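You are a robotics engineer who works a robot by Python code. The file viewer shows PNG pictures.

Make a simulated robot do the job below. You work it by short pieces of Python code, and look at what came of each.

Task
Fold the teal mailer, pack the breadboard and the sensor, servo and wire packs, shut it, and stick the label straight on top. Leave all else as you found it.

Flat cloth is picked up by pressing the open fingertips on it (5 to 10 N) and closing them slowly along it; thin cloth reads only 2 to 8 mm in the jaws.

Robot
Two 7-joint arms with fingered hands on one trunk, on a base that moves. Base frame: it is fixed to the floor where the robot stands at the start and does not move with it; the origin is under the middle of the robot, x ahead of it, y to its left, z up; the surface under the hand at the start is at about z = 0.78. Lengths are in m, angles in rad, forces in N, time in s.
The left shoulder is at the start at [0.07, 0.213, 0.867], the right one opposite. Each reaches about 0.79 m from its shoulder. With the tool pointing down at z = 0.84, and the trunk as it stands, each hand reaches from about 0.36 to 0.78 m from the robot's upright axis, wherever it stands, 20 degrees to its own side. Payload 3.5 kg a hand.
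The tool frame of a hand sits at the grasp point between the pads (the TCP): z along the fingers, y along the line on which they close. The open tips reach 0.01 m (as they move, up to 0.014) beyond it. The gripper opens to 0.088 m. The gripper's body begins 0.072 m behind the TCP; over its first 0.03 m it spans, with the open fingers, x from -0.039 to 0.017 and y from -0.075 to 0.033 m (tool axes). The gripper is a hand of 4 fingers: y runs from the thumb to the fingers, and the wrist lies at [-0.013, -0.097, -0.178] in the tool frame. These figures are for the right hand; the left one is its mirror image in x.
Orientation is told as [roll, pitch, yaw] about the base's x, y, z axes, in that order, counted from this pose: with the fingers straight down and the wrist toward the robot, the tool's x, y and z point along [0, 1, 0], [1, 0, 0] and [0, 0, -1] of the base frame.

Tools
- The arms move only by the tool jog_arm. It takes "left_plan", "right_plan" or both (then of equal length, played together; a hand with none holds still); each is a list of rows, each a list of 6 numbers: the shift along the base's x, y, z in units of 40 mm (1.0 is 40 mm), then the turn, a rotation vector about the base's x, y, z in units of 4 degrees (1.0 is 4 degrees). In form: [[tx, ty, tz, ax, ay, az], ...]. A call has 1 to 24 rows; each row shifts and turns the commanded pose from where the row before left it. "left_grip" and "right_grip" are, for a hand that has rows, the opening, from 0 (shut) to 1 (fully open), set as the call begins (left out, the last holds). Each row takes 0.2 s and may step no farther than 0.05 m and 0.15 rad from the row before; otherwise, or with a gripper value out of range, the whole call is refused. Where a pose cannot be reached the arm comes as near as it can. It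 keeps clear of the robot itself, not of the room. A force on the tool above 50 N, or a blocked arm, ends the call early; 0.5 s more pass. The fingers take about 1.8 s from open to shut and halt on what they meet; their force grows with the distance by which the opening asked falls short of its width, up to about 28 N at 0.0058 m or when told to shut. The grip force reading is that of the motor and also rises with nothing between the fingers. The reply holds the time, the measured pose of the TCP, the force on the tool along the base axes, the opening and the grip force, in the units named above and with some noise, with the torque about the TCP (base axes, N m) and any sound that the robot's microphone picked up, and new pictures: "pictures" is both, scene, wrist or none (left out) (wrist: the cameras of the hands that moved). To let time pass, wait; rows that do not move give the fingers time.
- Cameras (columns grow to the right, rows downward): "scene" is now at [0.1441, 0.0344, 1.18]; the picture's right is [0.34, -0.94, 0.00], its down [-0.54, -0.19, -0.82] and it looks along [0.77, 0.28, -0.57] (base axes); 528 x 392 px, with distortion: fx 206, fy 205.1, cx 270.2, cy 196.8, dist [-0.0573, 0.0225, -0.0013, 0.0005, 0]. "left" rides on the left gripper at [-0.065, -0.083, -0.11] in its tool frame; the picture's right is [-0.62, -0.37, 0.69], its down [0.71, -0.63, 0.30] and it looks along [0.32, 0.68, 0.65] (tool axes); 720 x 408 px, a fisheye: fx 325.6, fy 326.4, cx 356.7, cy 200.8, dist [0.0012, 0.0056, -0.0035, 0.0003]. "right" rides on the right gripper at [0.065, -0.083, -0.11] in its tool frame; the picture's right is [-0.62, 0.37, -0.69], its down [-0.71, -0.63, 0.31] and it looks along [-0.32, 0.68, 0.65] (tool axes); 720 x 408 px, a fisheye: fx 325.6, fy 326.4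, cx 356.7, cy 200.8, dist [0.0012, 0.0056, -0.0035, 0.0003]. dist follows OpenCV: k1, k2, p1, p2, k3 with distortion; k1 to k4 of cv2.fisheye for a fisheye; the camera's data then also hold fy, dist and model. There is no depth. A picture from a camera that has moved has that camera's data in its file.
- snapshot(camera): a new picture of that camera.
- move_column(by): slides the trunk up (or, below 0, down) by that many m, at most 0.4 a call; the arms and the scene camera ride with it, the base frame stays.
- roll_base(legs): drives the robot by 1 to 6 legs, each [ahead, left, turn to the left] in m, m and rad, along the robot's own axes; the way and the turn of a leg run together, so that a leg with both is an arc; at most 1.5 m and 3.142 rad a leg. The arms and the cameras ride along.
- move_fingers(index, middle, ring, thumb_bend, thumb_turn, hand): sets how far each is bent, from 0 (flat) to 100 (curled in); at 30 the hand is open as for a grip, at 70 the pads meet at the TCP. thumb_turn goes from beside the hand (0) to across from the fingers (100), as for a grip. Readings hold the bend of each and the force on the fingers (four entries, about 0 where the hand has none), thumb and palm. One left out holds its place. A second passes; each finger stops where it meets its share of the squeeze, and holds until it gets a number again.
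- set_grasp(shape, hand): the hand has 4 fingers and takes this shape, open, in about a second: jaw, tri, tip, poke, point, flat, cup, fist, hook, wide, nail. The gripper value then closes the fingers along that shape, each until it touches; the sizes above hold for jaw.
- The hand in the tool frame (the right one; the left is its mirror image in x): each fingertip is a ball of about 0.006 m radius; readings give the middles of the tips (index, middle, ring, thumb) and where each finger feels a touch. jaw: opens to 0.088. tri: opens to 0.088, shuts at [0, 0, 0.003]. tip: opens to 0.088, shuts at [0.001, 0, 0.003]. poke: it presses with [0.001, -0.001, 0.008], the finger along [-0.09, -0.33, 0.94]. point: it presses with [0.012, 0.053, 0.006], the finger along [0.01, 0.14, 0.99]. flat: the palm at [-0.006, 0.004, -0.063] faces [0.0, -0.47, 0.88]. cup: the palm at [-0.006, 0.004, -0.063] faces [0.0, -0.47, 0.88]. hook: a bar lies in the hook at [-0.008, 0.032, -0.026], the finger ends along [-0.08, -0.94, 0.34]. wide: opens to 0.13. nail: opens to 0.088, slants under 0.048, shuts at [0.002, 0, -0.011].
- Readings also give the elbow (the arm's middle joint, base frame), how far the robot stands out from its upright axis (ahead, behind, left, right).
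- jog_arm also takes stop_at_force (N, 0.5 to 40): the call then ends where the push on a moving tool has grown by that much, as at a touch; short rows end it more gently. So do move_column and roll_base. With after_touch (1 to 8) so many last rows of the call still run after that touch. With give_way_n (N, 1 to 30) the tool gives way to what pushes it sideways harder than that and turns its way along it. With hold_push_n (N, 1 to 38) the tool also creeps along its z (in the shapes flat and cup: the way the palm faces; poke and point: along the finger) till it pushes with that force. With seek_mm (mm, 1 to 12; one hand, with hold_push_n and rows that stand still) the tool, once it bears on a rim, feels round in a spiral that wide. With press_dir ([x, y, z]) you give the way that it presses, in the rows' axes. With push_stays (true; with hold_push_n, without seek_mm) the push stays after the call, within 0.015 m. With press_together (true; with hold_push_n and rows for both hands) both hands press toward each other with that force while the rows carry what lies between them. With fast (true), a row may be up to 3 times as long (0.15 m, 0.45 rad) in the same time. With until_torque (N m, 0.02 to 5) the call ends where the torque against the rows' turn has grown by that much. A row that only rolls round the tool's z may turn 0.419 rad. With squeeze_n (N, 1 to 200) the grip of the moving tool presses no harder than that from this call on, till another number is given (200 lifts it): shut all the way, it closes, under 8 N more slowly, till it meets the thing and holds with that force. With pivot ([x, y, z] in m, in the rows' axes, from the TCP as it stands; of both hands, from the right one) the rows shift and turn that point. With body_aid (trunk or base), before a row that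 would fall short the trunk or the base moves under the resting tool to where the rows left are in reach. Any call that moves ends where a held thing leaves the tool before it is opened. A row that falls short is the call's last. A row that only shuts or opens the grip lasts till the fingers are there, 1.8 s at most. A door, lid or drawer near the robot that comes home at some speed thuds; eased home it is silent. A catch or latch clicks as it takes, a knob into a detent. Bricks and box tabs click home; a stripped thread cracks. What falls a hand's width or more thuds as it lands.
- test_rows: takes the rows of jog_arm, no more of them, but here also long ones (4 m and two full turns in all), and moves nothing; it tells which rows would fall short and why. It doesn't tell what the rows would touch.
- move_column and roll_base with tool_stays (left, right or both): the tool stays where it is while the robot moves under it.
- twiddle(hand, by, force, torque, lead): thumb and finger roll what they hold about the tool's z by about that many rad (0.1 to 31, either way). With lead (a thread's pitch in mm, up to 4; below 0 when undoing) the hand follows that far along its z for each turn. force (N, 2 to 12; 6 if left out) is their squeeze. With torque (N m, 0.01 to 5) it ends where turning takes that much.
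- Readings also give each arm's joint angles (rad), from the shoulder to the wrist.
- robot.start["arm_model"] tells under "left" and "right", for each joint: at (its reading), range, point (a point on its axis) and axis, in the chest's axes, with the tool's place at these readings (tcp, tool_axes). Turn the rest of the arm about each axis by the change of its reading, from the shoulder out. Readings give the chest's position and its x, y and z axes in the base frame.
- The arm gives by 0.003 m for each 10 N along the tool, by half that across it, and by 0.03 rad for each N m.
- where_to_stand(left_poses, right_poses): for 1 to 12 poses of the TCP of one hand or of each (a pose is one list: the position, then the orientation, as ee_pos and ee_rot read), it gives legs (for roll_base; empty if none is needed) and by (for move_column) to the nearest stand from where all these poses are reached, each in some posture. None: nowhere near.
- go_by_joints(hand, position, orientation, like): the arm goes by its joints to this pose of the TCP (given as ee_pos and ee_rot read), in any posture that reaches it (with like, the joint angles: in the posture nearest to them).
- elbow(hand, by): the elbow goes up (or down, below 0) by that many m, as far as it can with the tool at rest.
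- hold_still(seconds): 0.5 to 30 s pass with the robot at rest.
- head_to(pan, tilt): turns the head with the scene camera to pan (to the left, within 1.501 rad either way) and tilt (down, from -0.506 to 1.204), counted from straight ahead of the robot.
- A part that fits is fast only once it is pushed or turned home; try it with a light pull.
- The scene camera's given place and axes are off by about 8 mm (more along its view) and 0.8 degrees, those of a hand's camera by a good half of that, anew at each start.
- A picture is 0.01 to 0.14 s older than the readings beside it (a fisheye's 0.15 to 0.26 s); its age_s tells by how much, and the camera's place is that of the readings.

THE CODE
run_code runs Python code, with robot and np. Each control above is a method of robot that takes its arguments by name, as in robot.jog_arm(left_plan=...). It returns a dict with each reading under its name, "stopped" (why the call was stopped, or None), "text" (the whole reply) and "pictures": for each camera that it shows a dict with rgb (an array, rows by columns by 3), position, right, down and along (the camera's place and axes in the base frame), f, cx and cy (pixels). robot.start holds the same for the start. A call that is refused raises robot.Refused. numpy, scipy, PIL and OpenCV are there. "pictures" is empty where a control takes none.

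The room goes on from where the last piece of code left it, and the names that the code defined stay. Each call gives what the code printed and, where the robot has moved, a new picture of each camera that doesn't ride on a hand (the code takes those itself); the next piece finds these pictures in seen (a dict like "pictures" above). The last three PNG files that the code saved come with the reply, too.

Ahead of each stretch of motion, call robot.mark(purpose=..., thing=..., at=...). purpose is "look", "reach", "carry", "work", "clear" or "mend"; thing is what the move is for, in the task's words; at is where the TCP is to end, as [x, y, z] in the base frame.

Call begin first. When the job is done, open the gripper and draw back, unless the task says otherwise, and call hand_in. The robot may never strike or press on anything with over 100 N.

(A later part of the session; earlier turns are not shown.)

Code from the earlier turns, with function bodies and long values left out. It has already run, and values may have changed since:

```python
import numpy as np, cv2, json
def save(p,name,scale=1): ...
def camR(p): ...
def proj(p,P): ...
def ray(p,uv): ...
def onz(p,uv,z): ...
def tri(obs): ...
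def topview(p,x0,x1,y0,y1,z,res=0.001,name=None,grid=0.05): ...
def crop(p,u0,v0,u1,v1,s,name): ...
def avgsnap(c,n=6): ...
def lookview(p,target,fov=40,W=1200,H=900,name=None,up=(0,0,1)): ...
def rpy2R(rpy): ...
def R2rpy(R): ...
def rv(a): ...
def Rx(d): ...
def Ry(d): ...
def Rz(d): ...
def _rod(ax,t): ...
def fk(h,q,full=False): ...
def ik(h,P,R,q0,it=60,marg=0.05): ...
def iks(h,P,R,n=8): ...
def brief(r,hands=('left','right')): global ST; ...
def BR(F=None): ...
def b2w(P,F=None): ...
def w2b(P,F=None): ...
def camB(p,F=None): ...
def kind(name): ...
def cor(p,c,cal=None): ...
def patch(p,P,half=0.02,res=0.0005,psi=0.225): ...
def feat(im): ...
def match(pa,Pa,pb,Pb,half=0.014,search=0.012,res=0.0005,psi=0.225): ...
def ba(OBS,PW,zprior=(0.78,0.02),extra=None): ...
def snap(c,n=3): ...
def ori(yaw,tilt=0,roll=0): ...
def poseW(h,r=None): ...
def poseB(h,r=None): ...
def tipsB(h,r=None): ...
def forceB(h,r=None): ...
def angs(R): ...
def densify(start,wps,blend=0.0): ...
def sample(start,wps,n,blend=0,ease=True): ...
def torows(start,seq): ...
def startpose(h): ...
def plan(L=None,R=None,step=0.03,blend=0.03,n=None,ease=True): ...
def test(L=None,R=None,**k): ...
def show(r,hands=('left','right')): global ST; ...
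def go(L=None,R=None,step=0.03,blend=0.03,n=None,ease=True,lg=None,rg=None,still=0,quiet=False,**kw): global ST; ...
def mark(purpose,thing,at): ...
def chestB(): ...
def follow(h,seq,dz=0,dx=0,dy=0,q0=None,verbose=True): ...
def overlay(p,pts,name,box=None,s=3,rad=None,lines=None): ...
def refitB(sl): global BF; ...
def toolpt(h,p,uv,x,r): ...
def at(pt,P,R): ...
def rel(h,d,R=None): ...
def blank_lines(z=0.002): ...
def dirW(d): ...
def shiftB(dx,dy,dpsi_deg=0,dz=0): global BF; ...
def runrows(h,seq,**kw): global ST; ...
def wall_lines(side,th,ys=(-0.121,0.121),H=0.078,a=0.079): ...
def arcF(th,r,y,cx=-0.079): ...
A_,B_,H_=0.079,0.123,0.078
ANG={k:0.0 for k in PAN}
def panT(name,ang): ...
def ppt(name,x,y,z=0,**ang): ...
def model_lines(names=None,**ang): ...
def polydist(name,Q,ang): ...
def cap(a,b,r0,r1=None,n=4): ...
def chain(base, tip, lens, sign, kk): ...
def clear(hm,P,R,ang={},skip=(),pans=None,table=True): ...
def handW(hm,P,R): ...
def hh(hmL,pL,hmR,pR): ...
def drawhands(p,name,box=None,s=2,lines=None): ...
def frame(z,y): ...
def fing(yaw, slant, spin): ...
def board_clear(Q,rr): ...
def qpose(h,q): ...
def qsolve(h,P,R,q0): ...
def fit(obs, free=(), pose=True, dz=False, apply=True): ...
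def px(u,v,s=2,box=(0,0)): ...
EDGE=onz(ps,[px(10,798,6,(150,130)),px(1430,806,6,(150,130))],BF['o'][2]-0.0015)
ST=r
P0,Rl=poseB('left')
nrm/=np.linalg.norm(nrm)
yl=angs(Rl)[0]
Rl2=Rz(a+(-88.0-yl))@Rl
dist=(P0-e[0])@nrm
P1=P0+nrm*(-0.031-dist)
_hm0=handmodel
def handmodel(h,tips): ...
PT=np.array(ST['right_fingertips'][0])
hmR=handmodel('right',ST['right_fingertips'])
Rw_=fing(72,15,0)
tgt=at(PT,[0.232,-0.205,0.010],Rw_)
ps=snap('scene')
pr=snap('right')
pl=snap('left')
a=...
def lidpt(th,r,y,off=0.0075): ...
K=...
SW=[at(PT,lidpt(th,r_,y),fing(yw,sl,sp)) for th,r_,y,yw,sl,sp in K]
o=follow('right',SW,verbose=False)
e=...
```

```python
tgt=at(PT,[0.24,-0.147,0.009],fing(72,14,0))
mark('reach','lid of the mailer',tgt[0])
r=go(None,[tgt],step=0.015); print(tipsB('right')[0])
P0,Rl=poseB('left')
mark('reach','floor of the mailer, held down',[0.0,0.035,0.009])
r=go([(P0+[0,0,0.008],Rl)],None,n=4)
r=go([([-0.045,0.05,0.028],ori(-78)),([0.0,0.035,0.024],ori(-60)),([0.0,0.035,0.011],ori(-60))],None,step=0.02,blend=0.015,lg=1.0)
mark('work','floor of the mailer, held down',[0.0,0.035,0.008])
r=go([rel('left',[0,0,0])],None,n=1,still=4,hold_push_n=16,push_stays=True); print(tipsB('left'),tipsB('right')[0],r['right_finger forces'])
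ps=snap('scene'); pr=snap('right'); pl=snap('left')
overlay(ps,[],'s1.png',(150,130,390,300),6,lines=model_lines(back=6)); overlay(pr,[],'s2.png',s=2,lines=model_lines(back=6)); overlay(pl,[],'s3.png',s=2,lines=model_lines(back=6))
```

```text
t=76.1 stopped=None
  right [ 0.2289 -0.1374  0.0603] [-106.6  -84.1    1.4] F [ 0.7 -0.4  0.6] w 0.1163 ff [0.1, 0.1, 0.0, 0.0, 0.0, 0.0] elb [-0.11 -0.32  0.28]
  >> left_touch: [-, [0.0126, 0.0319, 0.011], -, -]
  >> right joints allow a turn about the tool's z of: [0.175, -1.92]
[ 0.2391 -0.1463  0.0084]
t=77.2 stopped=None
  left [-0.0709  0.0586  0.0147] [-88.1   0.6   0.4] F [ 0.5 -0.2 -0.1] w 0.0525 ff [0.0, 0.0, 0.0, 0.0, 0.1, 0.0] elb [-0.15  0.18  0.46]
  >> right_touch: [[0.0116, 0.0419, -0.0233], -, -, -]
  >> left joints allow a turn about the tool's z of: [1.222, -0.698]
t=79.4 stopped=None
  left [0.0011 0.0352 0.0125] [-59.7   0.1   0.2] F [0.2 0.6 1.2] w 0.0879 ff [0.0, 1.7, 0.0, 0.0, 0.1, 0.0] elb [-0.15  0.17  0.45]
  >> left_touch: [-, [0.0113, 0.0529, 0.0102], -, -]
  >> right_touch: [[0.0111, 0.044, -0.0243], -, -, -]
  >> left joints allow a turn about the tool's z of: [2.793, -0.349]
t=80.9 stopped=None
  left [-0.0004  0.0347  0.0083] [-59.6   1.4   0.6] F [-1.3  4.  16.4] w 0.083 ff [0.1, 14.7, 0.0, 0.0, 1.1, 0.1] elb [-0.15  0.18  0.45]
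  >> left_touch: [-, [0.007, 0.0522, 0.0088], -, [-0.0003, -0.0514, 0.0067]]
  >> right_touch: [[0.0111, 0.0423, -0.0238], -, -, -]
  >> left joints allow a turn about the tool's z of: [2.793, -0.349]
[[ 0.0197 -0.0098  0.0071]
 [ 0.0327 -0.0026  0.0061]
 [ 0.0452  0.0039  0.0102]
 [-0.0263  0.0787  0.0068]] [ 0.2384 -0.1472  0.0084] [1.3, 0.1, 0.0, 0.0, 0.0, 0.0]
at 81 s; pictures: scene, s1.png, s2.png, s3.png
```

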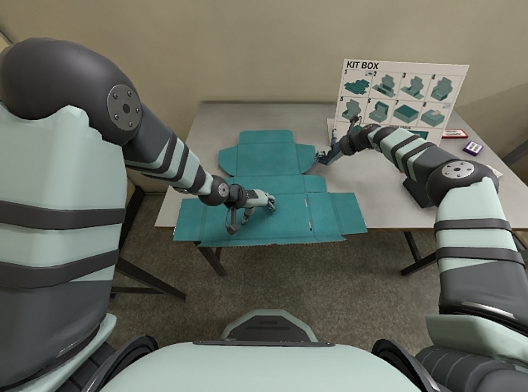

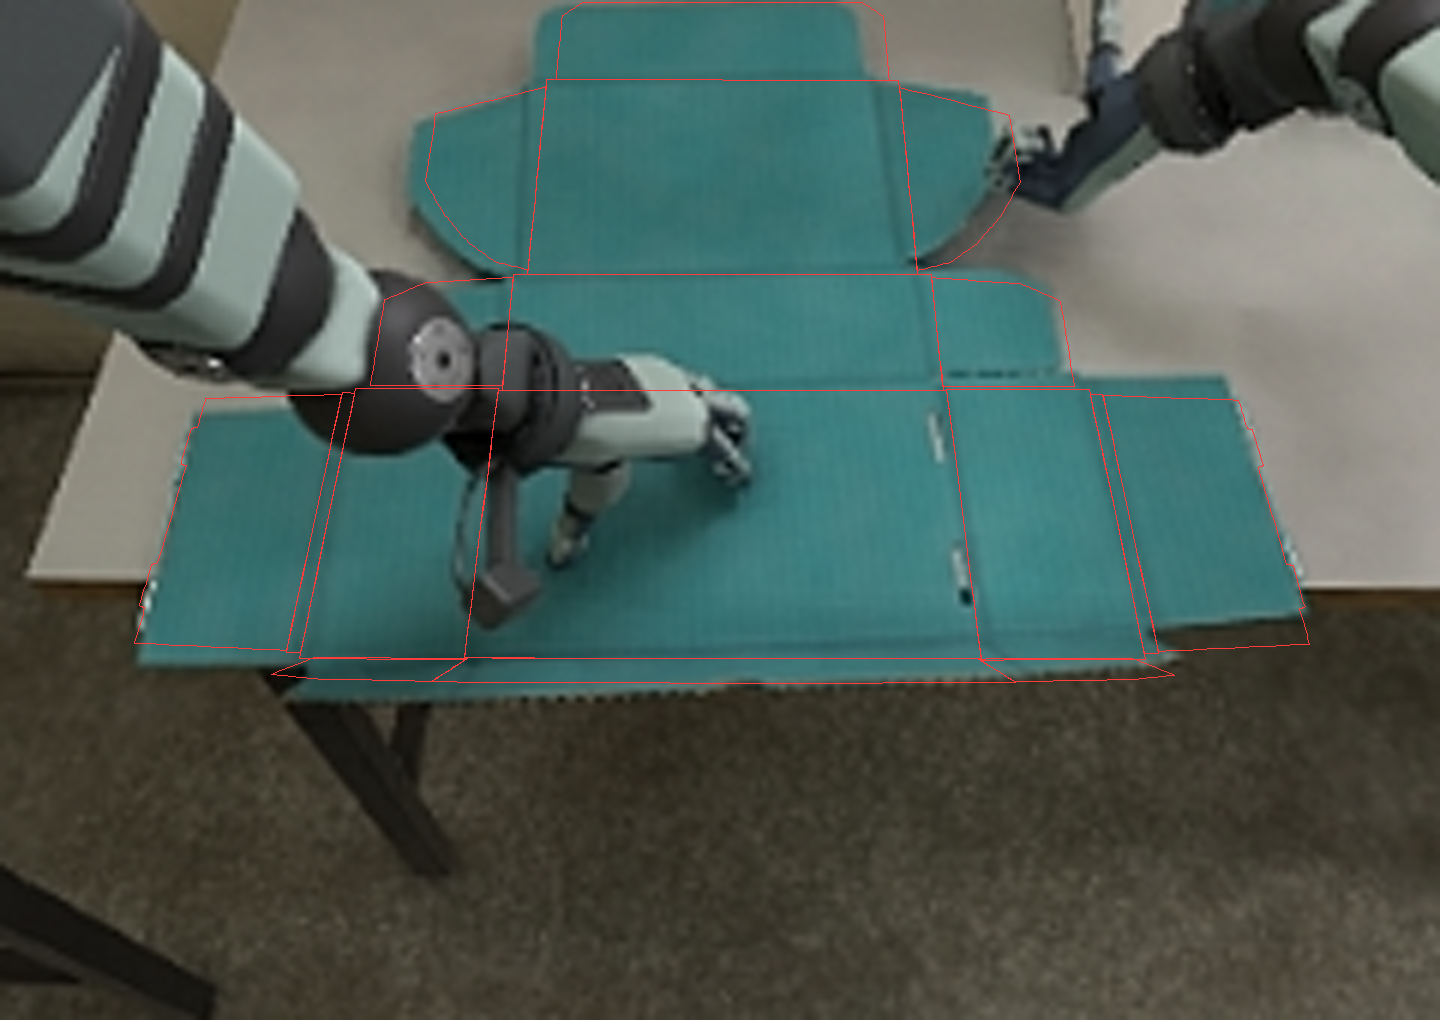

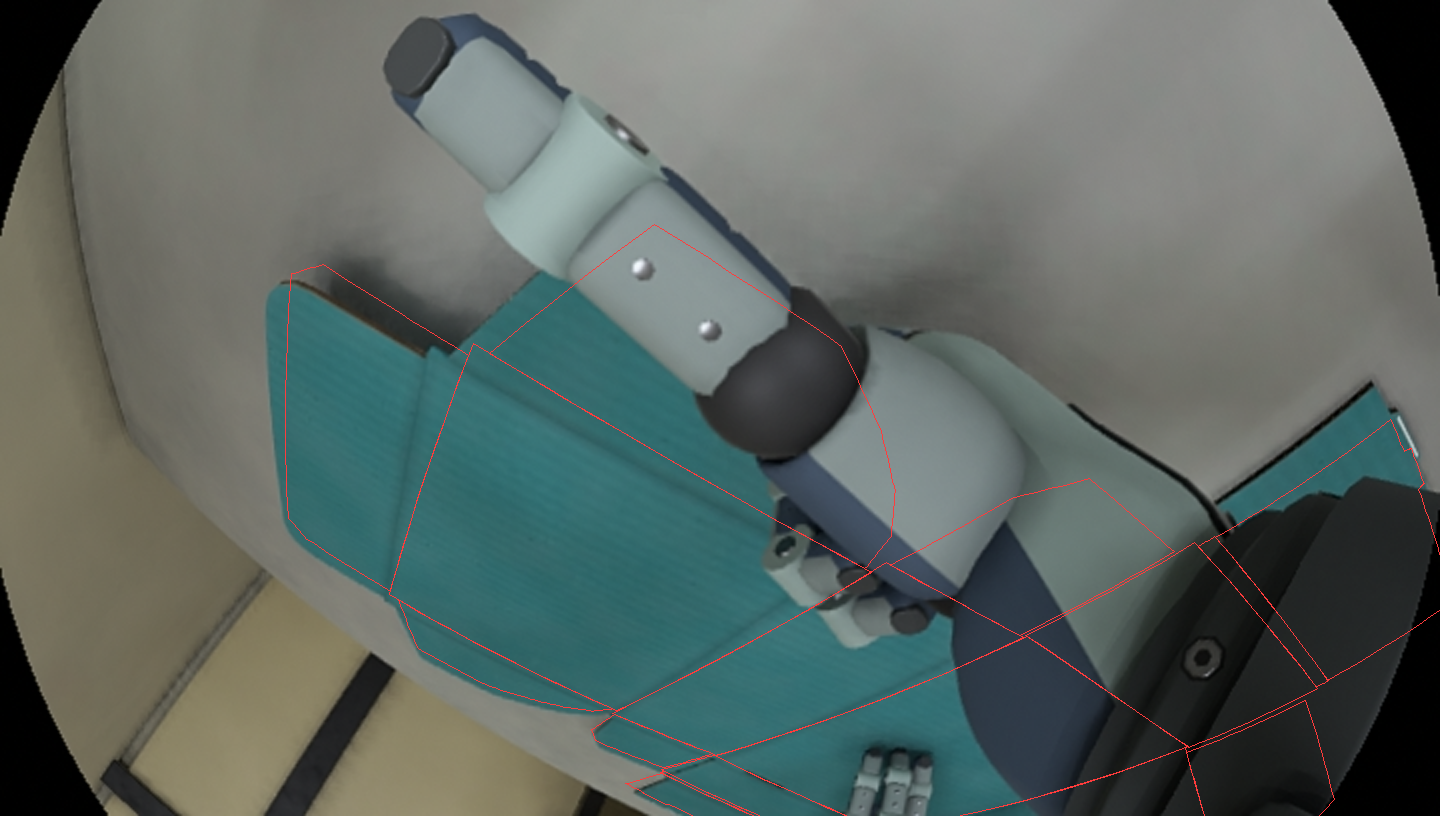

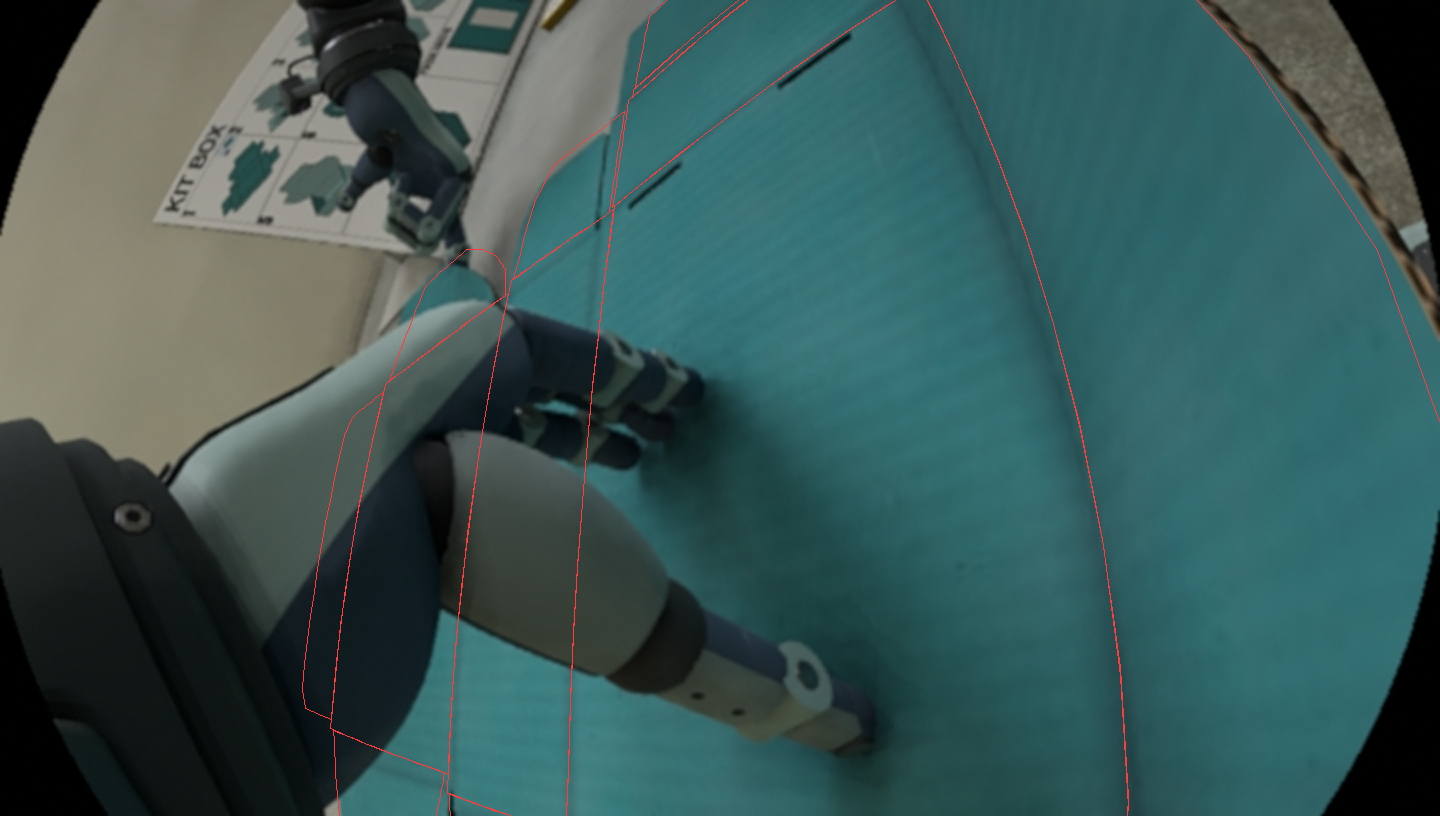

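```python
ANG['back']=6
sb=(150,130)
fit([(ps,'inR',.073,-.284,px(1226,378,6,sb)),(ps,'inR',-.073,-.284,px(1305,611,6,sb)),(ps,'inL',-.073,.284,px(138,665,6,sb)),(ps,'inL',.073,.284,px(194,414,6,sb)),(pr,'inR',.073,-.284,px(1372,386)),(pl,'base',-.042,-.117,px(814,62)),(pl,'base',.042,-.117,px(654,187)),(ps,'wingL',.281,.181,px(414,122,6,sb))],free=['back'])
print(tipsB('right')[0],angs(poseB('left')[1]),w2b(EDGE))
hmL=handmodel('left',ST['left_fingertips'])
K=[(12,0.158,-0.147,72,11,4),(24,0.157,-0.141,75,7,14),(42,0.153,-0.136,78,5,32),(62,0.148,-0.133,80,5,52),(82,0.14,-0.131,80,5,72)]
SW=[at(PT,lidpt(th,r_,y),fing(yw,sl,sp)) for th,r_,y,yw,sl,sp in K]
print(clear(hmL,*poseB('left'),dict(back=78,lid=15),pans=['back','lid','wingL','tuck'],table=False)[:2],hh(hmL,poseB('left'),hmR,SW[-1]))
mark('work','back wall and lid of the mailer',SW[-1][0])
r=go(None,SW,step=0.02,blend=0.02,still=2); print(tipsB('right')[0],forceB('left'))
ps=snap('scene'); pr=snap('right'); pl=snap('left')
L_=model_lines(back=78,lid=10,wingR=8)
overlay(ps,[],'s1.png',(150,90,390,270),6,lines=L_); overlay(pr,[],'s2.png',s=2,lines=L_); overlay(pl,[],'s3.png',s=2,lines=L_)
```

```text
shift [ 0.0041 -0.0017] turn 2.88 dz -0.0000 {'back': np.float64(5.4)} res [ 0.1 -0.8  0.7 -0.3  0.4 -0.4  0.7 -0.1 -1.2  1.5 -1.5 -1.2 -0.7 -1.2  0.3 -0.1]
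[ 0.2268 -0.1571  0.0084] [-62.5   1.4   0.6] [[-0.0269  0.3228 -0.0015]
 [-0.0624 -0.3159 -0.0015]]
[(31.7, 'ring', 'back'), (32.2, 'ringtip', 'back')] 160.4
t=86.0 stopped=None
  right [ 0.0528 -0.1287  0.1466] [ -3.9 -17.9  87.8] F [ 2.5 -2.6  0. ] w 0.1184 ff [2.9, 0.1, 0.1, 0.0, 0.0, 0.0] elb [-0.26 -0.45  0.32]
  >> left_touch: [-, [0.0074, 0.0523, 0.0099], -, [-0.0038, -0.0514, 0.0076]]
  >> right_touch: [[0.0138, 0.0549, 0.0016], -, -, -]
  >> right joints allow a turn about the tool's z of: [2.793, -1.571]
[ 0.1115 -0.1344  0.1413] [ 2.3793  0.6625 17.2   ]
at 90 s; pictures: scene, s1.png, s2.png, s3.png
```

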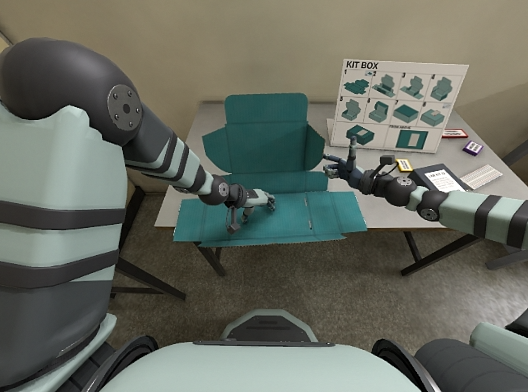

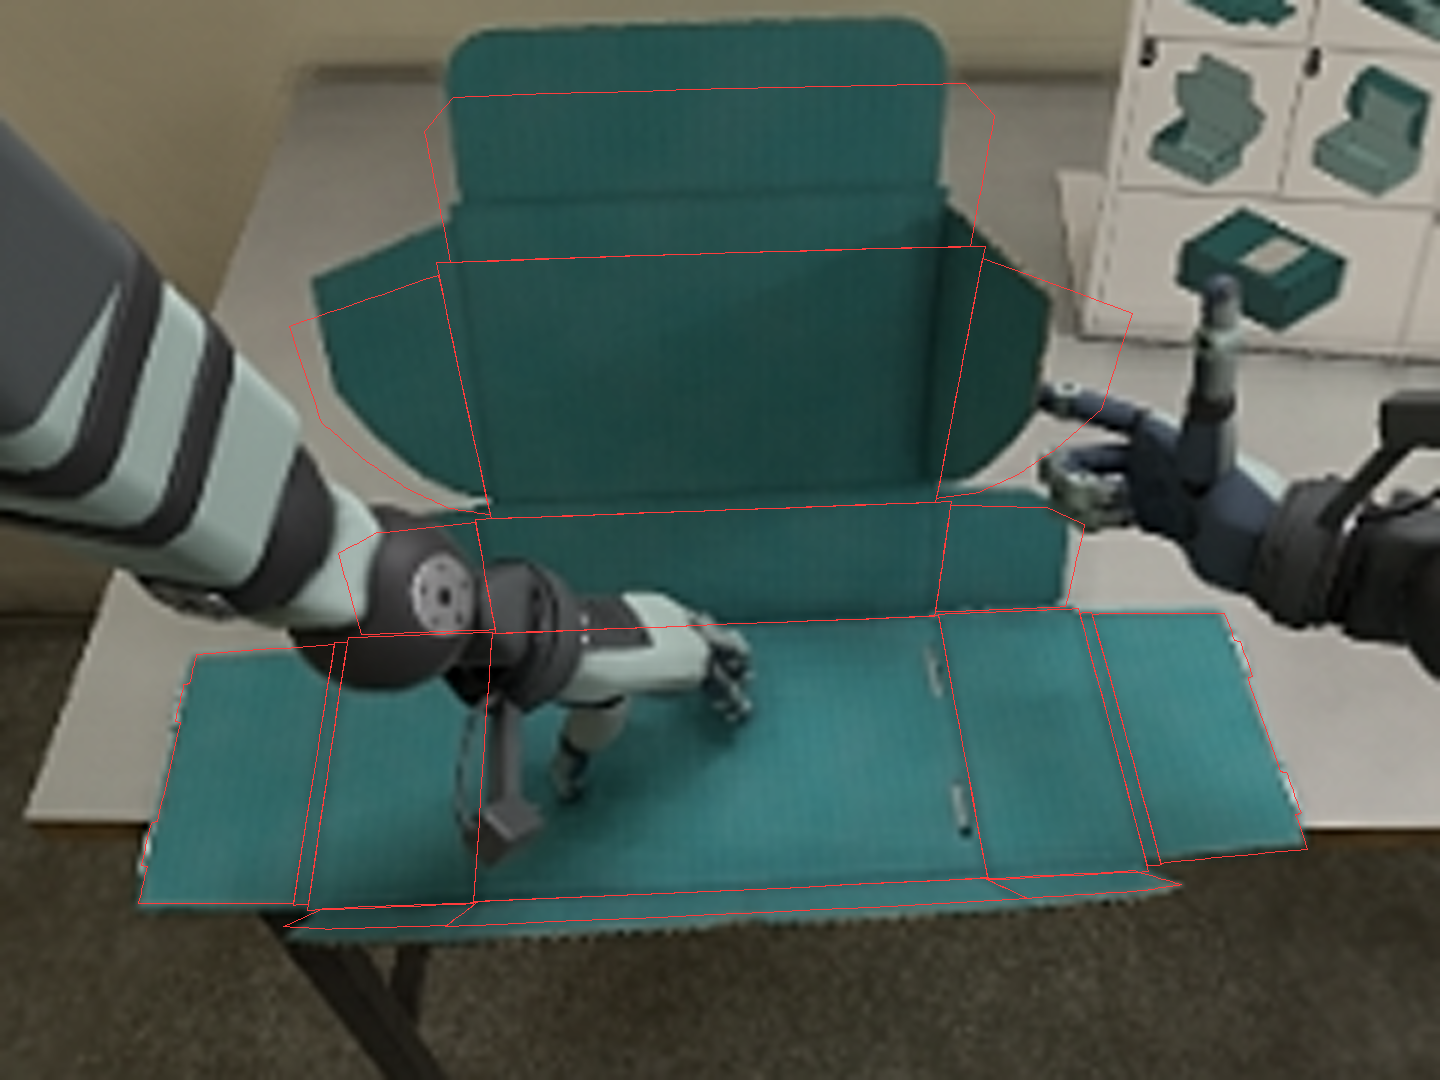

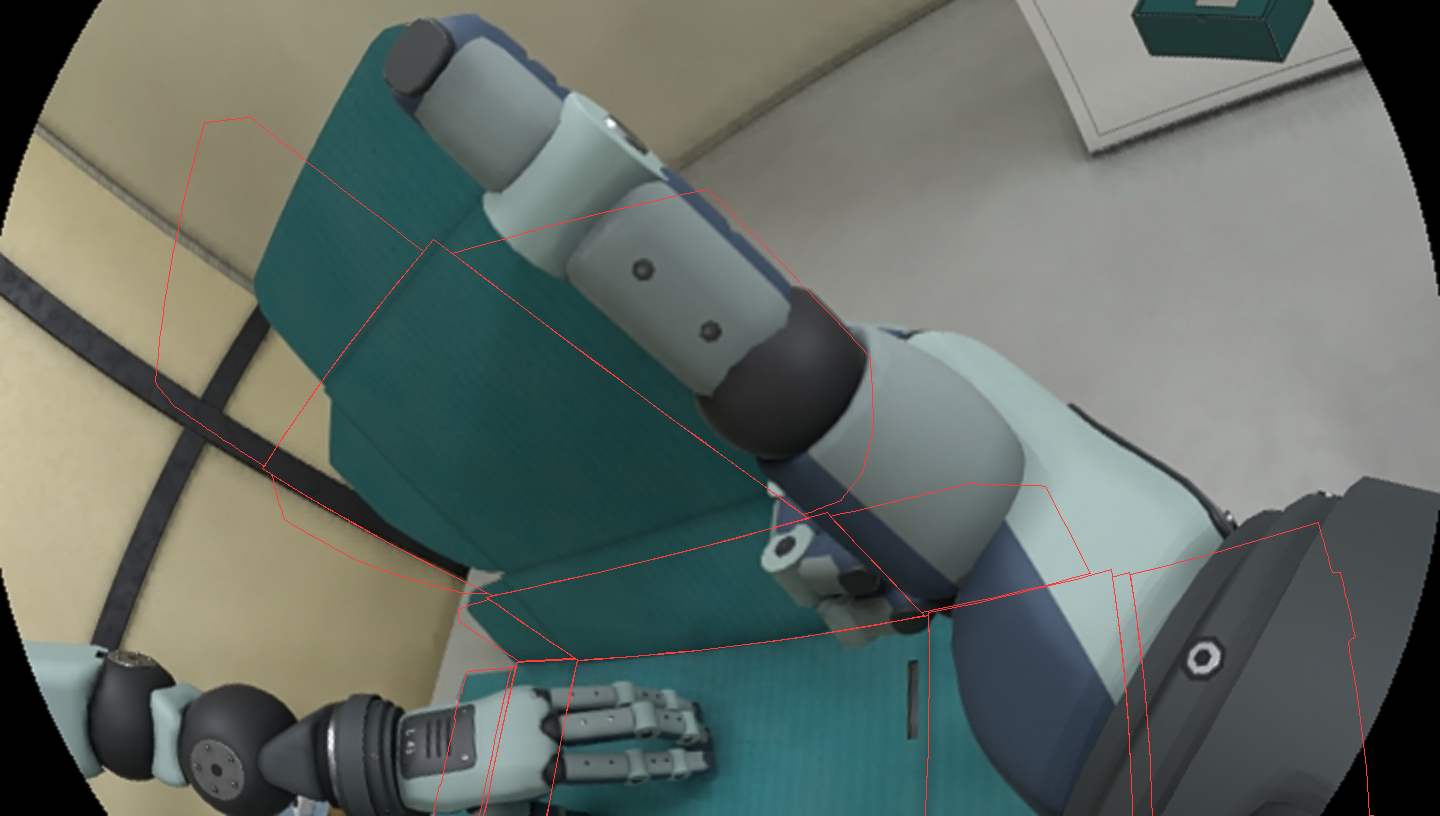

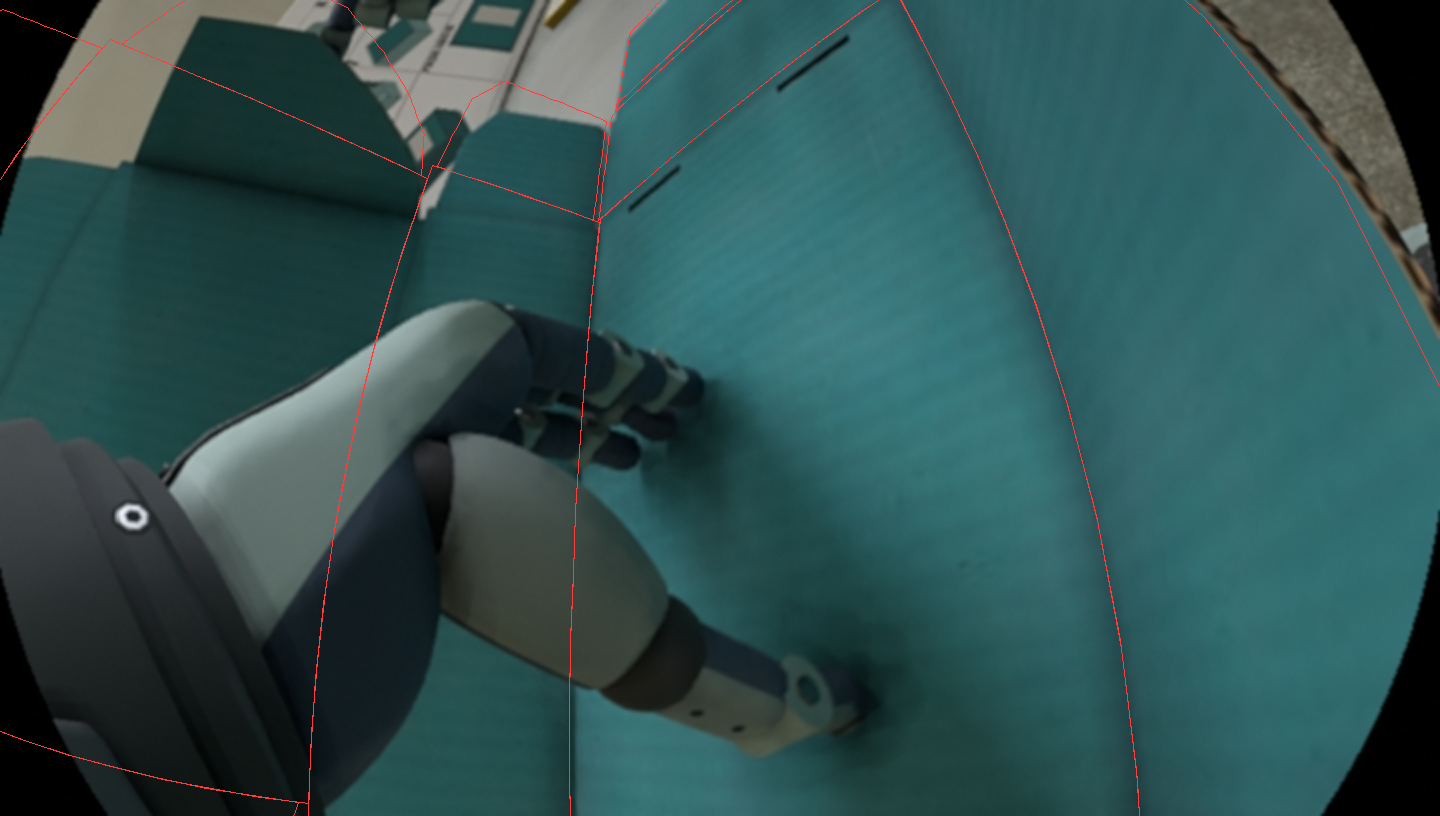

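```python
sb=(150,90); ANG.update(back=65,lid=5,wingR=50)
fit([(pl,'wingR',.281,-.181,px(200,17)),(pl,'wingR',.226,-.181,px(312,34)),(pl,'lid',.304,-.113,px(135,162)),(pl,'bearR',.139,-.194,px(502,112)),(ps,'lid',.31,.113,px(450,207,6,sb)),(ps,'lid',.31,-.113,px(948,187,6,sb)),(ps,'wingR',.281,-.181,px(1050,295,6,sb)),(ps,'wingL',.281,.181,px(313,279,6,sb)),(pr,'back',.157,.121,px(502,572)),(pr,'lid',.31,.113,px(326,387))],free=['back','lid','wingR'],pose=False)
def topan(n,Q,**ang): R,t=panT(n,ang); return (np.asarray(Q)-t)@R
print('tip on wing',topan('wingR',tipsB('right')[0]),'on lid',topan('lid',tipsB('right')[0]))
hmR=handmodel('right',ST['right_fingertips']); print(clear(hmR,*poseB('right'))[:5])
```

```text
shift [0. 0.] turn 0.00 dz 0.0000 {'back': np.float64(59.9), 'lid': np.float64(12.4), 'wingR': np.float64(60.3)} res [-0.1 -1.8 -0.5 -1.3  0.7 -1.7 -2.3 -1.2  0.8 -0.8  0.9  0.1  0.3 -0.1  0.6 -1.4  2.4 -1.9  3.9 -0.6]
tip on wing [ 0.2253 -0.1486 -0.0044] on lid [ 0.2253 -0.1344  0.0288]
[(-3.4, 'idxtip', 'wingR'), (9.7, 'idx', 'wingR'), (18.3, 'mid', 'wingR'), (29.5, 'idxtip', 'lid'), (29.9, 'ring', 'wingR')]
at 90 s; pictures: none, as the robot has not moved
```

```python
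def about(P,deg,axis='back'):
    c=np.array([A_,0,0]); return c+Ry(-deg)@(P-c)
P0,Rc=poseB('right'); tip=P0+Rc@PT
SW=[at(PT,about(tip,d)+[0,-0.002*d/35,0],Ry(-d*0.7)@Rc) for d in (9,18,27,36)]
A2=dict(back=96,lid=12,wingR=58)
print(clear(hmR,*SW[-1],A2,skip=('idxtip',))[:3],clear(hmL,*poseB('left'),A2,pans=['back','lid','wingL','wingR','tuck'],table=False)[:2],hh(hmL,poseB('left'),hmR,SW[-1]))
mark('work','back wall and lid of the mailer',SW[-1][0])
r=go(None,SW,step=0.016,blend=0,still=2); print(tipsB('right')[0],forceB('left'))
ps=snap('scene'); pr=snap('right'); pl=snap('left')
L_=model_lines(**A2)
overlay(ps,[],'s1.png',(150,90,390,270),6,lines=L_); overlay(pr,[],'s2.png',s=2,lines=L_); overlay(pl,[],'s3.png',s=2,lines=L_)
```

```text
[(9.5, 'idx', 'wingR'), (18.0, 'mid', 'wingR'), (31.1, 'midtip', 'wingR')] [(19.8, 'ring', 'back'), (21.3, 'palm', 'lid')] 135.8
t=93.2 stopped=None
  right [-0.0345 -0.1312  0.1118] [-3.9  7.1 89.7] F [ 0.4 -0.6  0. ] w 0.1185 ff [2.0, 0.0, 0.0, 0.1, 0.0, 0.0] elb [-0.29 -0.46  0.26]
  >> left_touch: [-, [0.0071, 0.0524, 0.0095], -, [-0.0033, -0.0503, 0.0072]]
  >> right_touch: [[0.0112, 0.0542, 0.0026], -, -, -]
  >> right joints allow a turn about the tool's z of: [4.363, -1.571]
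[ 0.0189 -0.1363  0.1296] [ 1.7473  0.6378 13.8   ]
at 97 s; pictures: scene, s1.png, s2.png, s3.png
```

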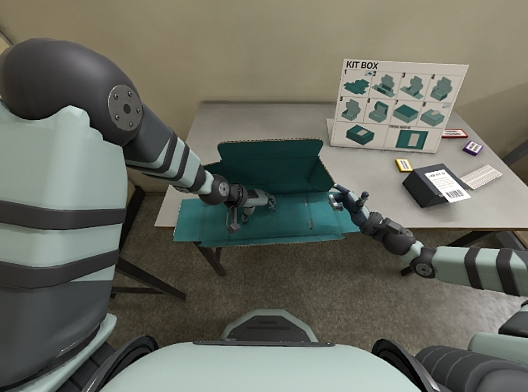

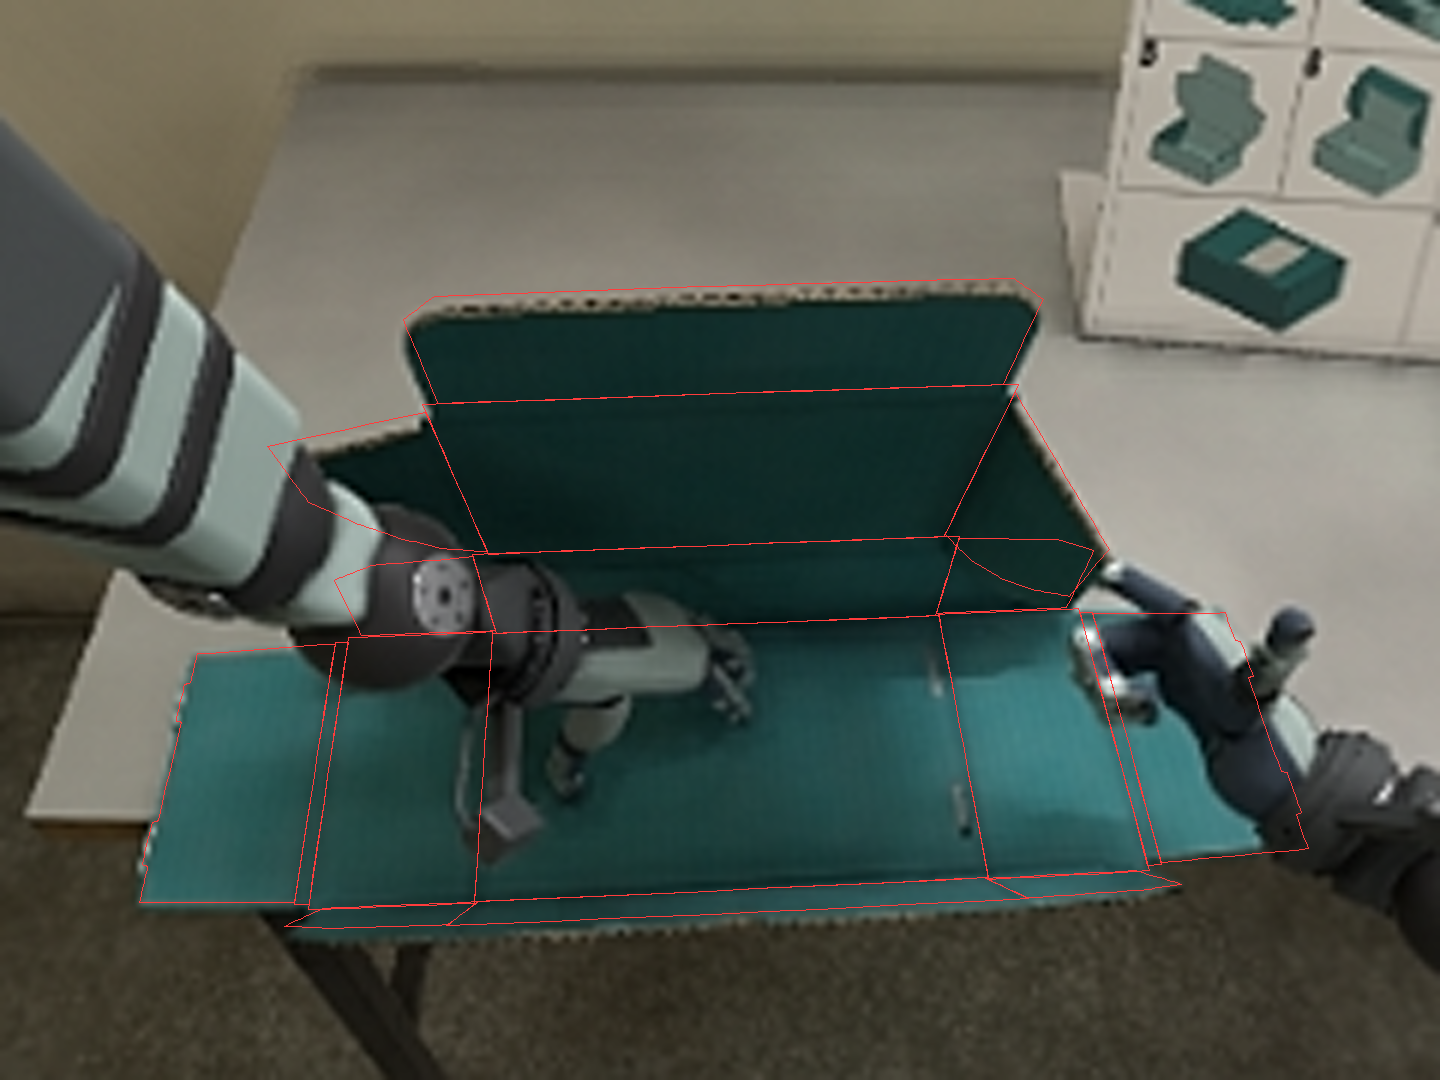

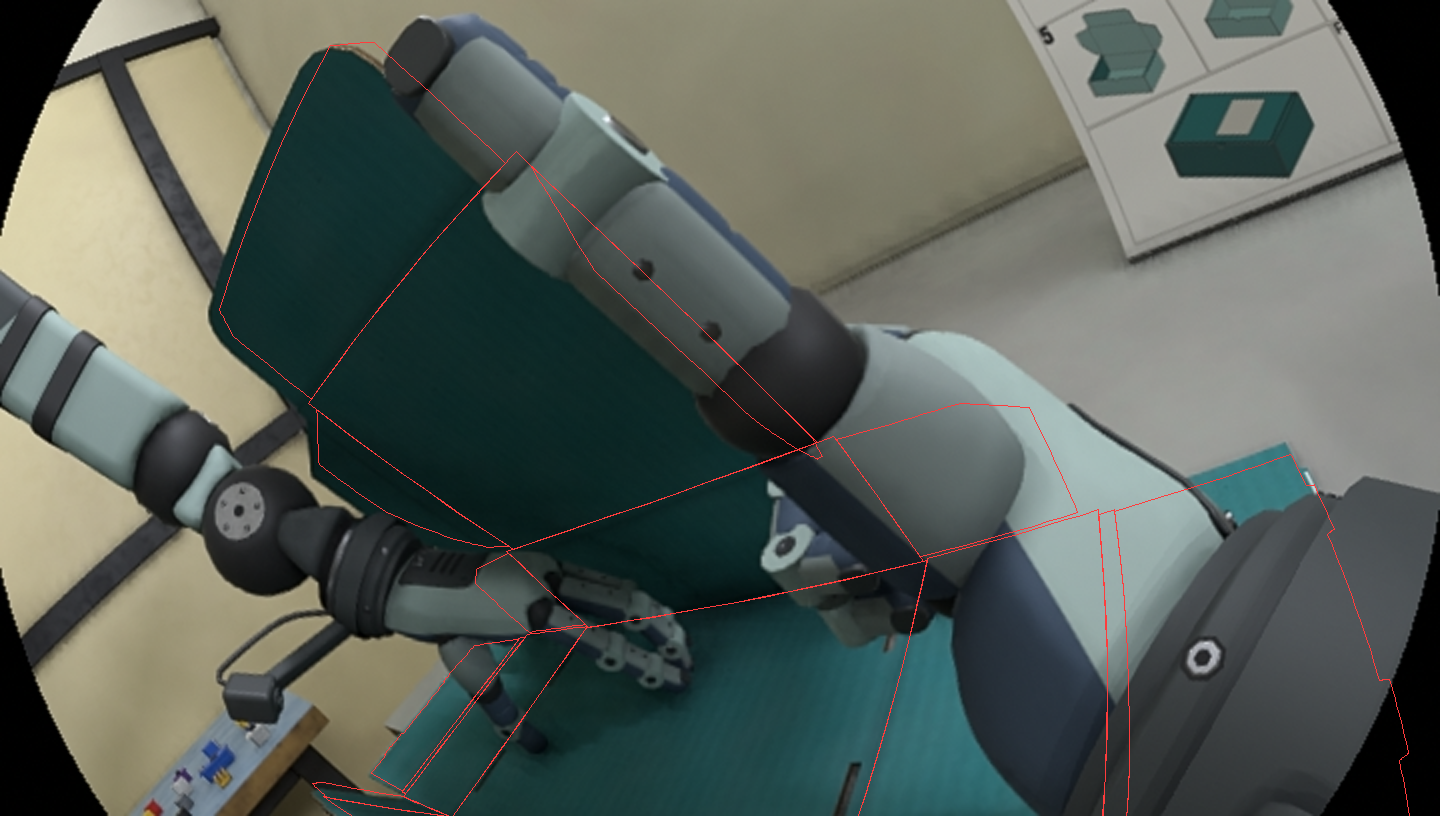

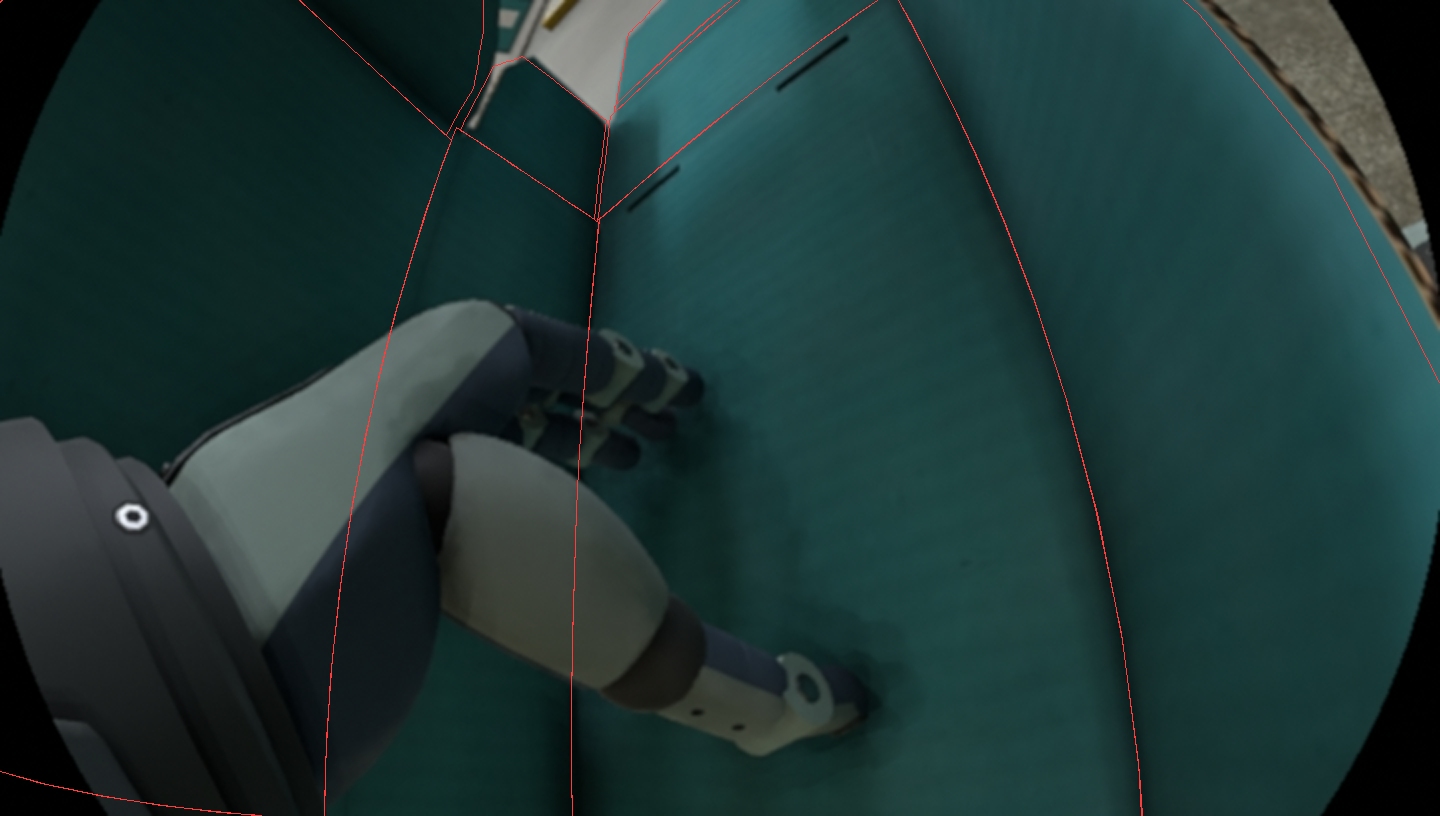

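```python
from scipy.optimize import minimize
def minclear(hm,P,R,ang,pans,skip=()):
    s=np.concatenate([v for k,v in hm.items() if k not in skip]); Q=P+s[:,:3]@R.T
    d=[(polydist(n,Q,ang)-s[:,3]).min() for n in pans]+[(Q[:,2]+0.0015-s[:,3]).min()]
    return min(d)
tipsP=[[0.0124,0.0522,0.0],[-0.008,-0.0061,-0.0476],[-0.0213,-0.0078,-0.0531],[0.0158,0.0284,-0.0231]]
hmP=handmodel('right',tipsP)
pans=['back','lid','wingR','bearR','tuck','front','fearR']
def st2(th):
    lid=5 if th<145 else 5-(th-145)*1.2
    return dict(back=th,lid=lid,wingR=27,front=59 if th<160 else 59-(th-160))
def cpt(th,r_,y):
    a=st2(th); return ppt('lid' if r_>0.078 else 'back',A_+r_,y,-0.0078,**a)
for name,hm in (('curled',hmP),('aside',hmR)):
  prev=np.array([90,5,70.]); q=np.array(ST['right_joint angles']); res=[]
  for th,r_ in [(40,0.115),(55,0.11),(75,0.10),(95,0.09),(115,0.08),(135,0.072),(155,0.07),(174,0.07)]:
    c_=cpt(th,r_,-0.098)
    def cost(x):
        P,R=at(PT,c_,fing(*x)); return -min(minclear(hm,P,R,st2(th),pans,('idxtip','idx')),0.014)*1000+0.002*np.sum((x-prev)**2)+0.004*(x[0]-85)**2
    s=minimize(cost,prev+[0,3,8],method='Nelder-Mead',options=dict(maxfev=120,initial_simplex=prev+np.r_[[[0,0,0]],np.eye(3)*12])); prev=s.x
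    P,R=at(PT,c_,fing(*s.x)); q,e=qsolve('right',P,R,q); print(name,th,s.x.round(0),clear(hm,P,R,st2(th),('idxtip',),pans)[:3],q.round(2),round(e,4))
```

```text
curled 40 [101.  11.  72.] [(-1.9, 'mid', 'wingR'), (-1.9, 'thumbtip', 'wingR'), (-1.9, 'ring', 'bearR')] [ 1.59  0.65  0.79  1.12 -0.56 -0.78  0.32] 0.0001
curled 55 [99. 13. 79.] [(-1.5, 'ring', 'bearR'), (-1.5, 'mid', 'wingR'), (-1.5, 'thumbtip', 'wingR')] [ 1.72  0.73  0.67  1.35 -0.6  -0.63  0.18] 0.0001
curled 75 [86. 18. 87.] [(1.6, 'ring', 'bearR'), (1.6, 'mid', 'wingR'), (1.6, 'palm', 'wingR')] [ 1.92  0.84  0.49  1.79 -0.55 -0.2  -0.11] 0.0
curled 95 [ 71.   5. 100.] [(-0.2, 'idx', 'lid'), (-0.1, 'idx', 'wingR'), (6.5, 'idx', 'back')] [ 1.55  0.87  0.57  1.92 -1.01  0.09 -0.5 ] 0.0001
curled 115 [ 74.  10. 110.] [(1.7, 'idx', 'lid'), (1.8, 'idx', 'wingR'), (2.3, 'idx', 'back')] [ 1.51  0.87  0.52  1.88 -1.08 -0.03 -0.7 ] 0.0
curled 135 [ 72.  18. 119.] [(-1.2, 'thumbtip', 'wingR'), (-1.2, 'wrist', 'table'), (-1.2, 'wrist', 'fearR')] [ 1.54  0.88  0.45  1.91 -1.06 -0.03 -0.93] 0.0
curled 155 [108.  39.  66.] [(8.2, 'idx', 'back'), (11.0, 'thumb', 'wingR'), (11.0, 'ring', 'bearR')] [ 2.27  0.7   0.25  2.01 -0.15 -0.28 -0.09] 0.0002
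curled 174 [108.  49.  53.] [(7.7, 'idx', 'back'), (11.9, 'idx', 'bearR'), (12.9, 'idx', 'lid')] [ 2.34  0.53  0.3   2.13  0.05 -0.09  0.2 ] 0.0
aside 40 [111.  25. 103.] [(4.0, 'idx', 'lid'), (4.1, 'idx', 'wingR'), (14.0, 'palm', 'wingR')] [ 1.26  0.38  1.22  0.36 -0.6  -1.4  -0.21] 0.0001
aside 55 [108.  33. 116.] [(4.6, 'idx', 'lid'), (4.9, 'idx', 'wingR'), (14.0, 'ring', 'bearR')] [ 1.35  0.46  0.91  0.51 -1.07 -1.16 -0.04] 0.0
aside 75 [101.  45. 132.] [(6.1, 'idx', 'lid'), (7.0, 'idx', 'wingR'), (14.1, 'ring', 'bearR')] [ 1.75  0.37 -0.03  0.91 -1.42 -0.46 -0.21] 0.0
aside 95 [ 98.  50. 154.] [(8.2, 'idx', 'lid'), (12.0, 'idx', 'wingR'), (14.0, 'mid', 'bearR')] [ 1.73  0.43  0.12  0.91 -1.41 -0.67 -0.56] 0.0001
aside 115 [ 94.  52. 167.] [(11.5, 'idx', 'lid'), (14.0, 'thumb', 'wingR'), (14.0, 'mid', 'bearR')] [ 1.76  0.42  0.06  1.01 -1.42 -0.66 -0.8 ] 0.0
aside 135 [ 91.  52. 174.] [(14.0, 'thumbtip', 'wingR'), (14.0, 'mid', 'bearR'), (14.5, 'idx', 'lid')] [ 1.76  0.41 -0.01  1.1  -1.42 -0.61 -0.97] 0.0001
aside 155 [ 88.  57. 176.] [(14.0, 'mid', 'bearR'), (14.5, 'midtip', 'bearR'), (17.1, 'idx', 'back')] [ 1.86  0.33 -0.17  1.3  -1.35 -0.48 -1.14] 0.0
aside 174 [ 86.  61. 177.] [(14.0, 'mid', 'bearR'), (14.5, 'midtip', 'bearR'), (15.7, 'thumbtip', 'wingR')] [ 1.88  0.27 -0.24  1.4  -1.3  -0.42 -1.23] 0.0
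at 97 s; pictures: none, as the robot has not moved
```

```python
P0,Rc=poseB('right'); tip=P0+Rc@PT
SW=[at(PT,about(tip,-d)+[0,-0.004*d/76,0],Ry(d*0.7)@Rc) for d in (10,20,30,40,50,60,68,76)]
print(SW[-1][0]+SW[-1][1]@PT, clear(hmR,*SW[-1],dict(back=40,lid=5,wingR=30))[:3])
mark('work','back wall and lid of the mailer',SW[-1][0])
r=go(None,SW,step=0.026,blend=0,still=2); print(tipsB('right')[0],forceB('left'))
ps=snap('scene'); pr=snap('right'); pl=snap('left')
L_=model_lines(back=40,lid=5,wingR=30)
overlay(ps,[],'s1.png',(150,90,390,270),6,lines=L_); overlay(pr,[],'s2.png',s=2,lines=L_); overlay(pl,[],'s3.png',s=2,lines=L_)
```

```text
[ 0.1904 -0.1386  0.093 ] [(0.9, 'mid', 'wingR'), (11.3, 'ring', 'wingR'), (12.7, 'midtip', 'wingR')]
t=100.8 stopped=None
  right [ 0.1435 -0.1347  0.1204] [ -5.5 -45.8  85.3] F [ 0.9  0.5 -0.3] w 0.1175 ff [0.1, 0.0, 0.0, 0.1, 0.1, 0.0] elb [-0.19 -0.39  0.33]
  >> left_touch: [-, [0.0072, 0.0535, 0.0088], -, [-0.0042, -0.0514, 0.0076]]
  >> right joints allow a turn about the tool's z of: [1.222, -1.571]
[ 0.188  -0.1386  0.0905] [ 1.1277  0.2972 15.5   ]
at 105 s; pictures: scene, s1.png, s2.png, s3.png
```

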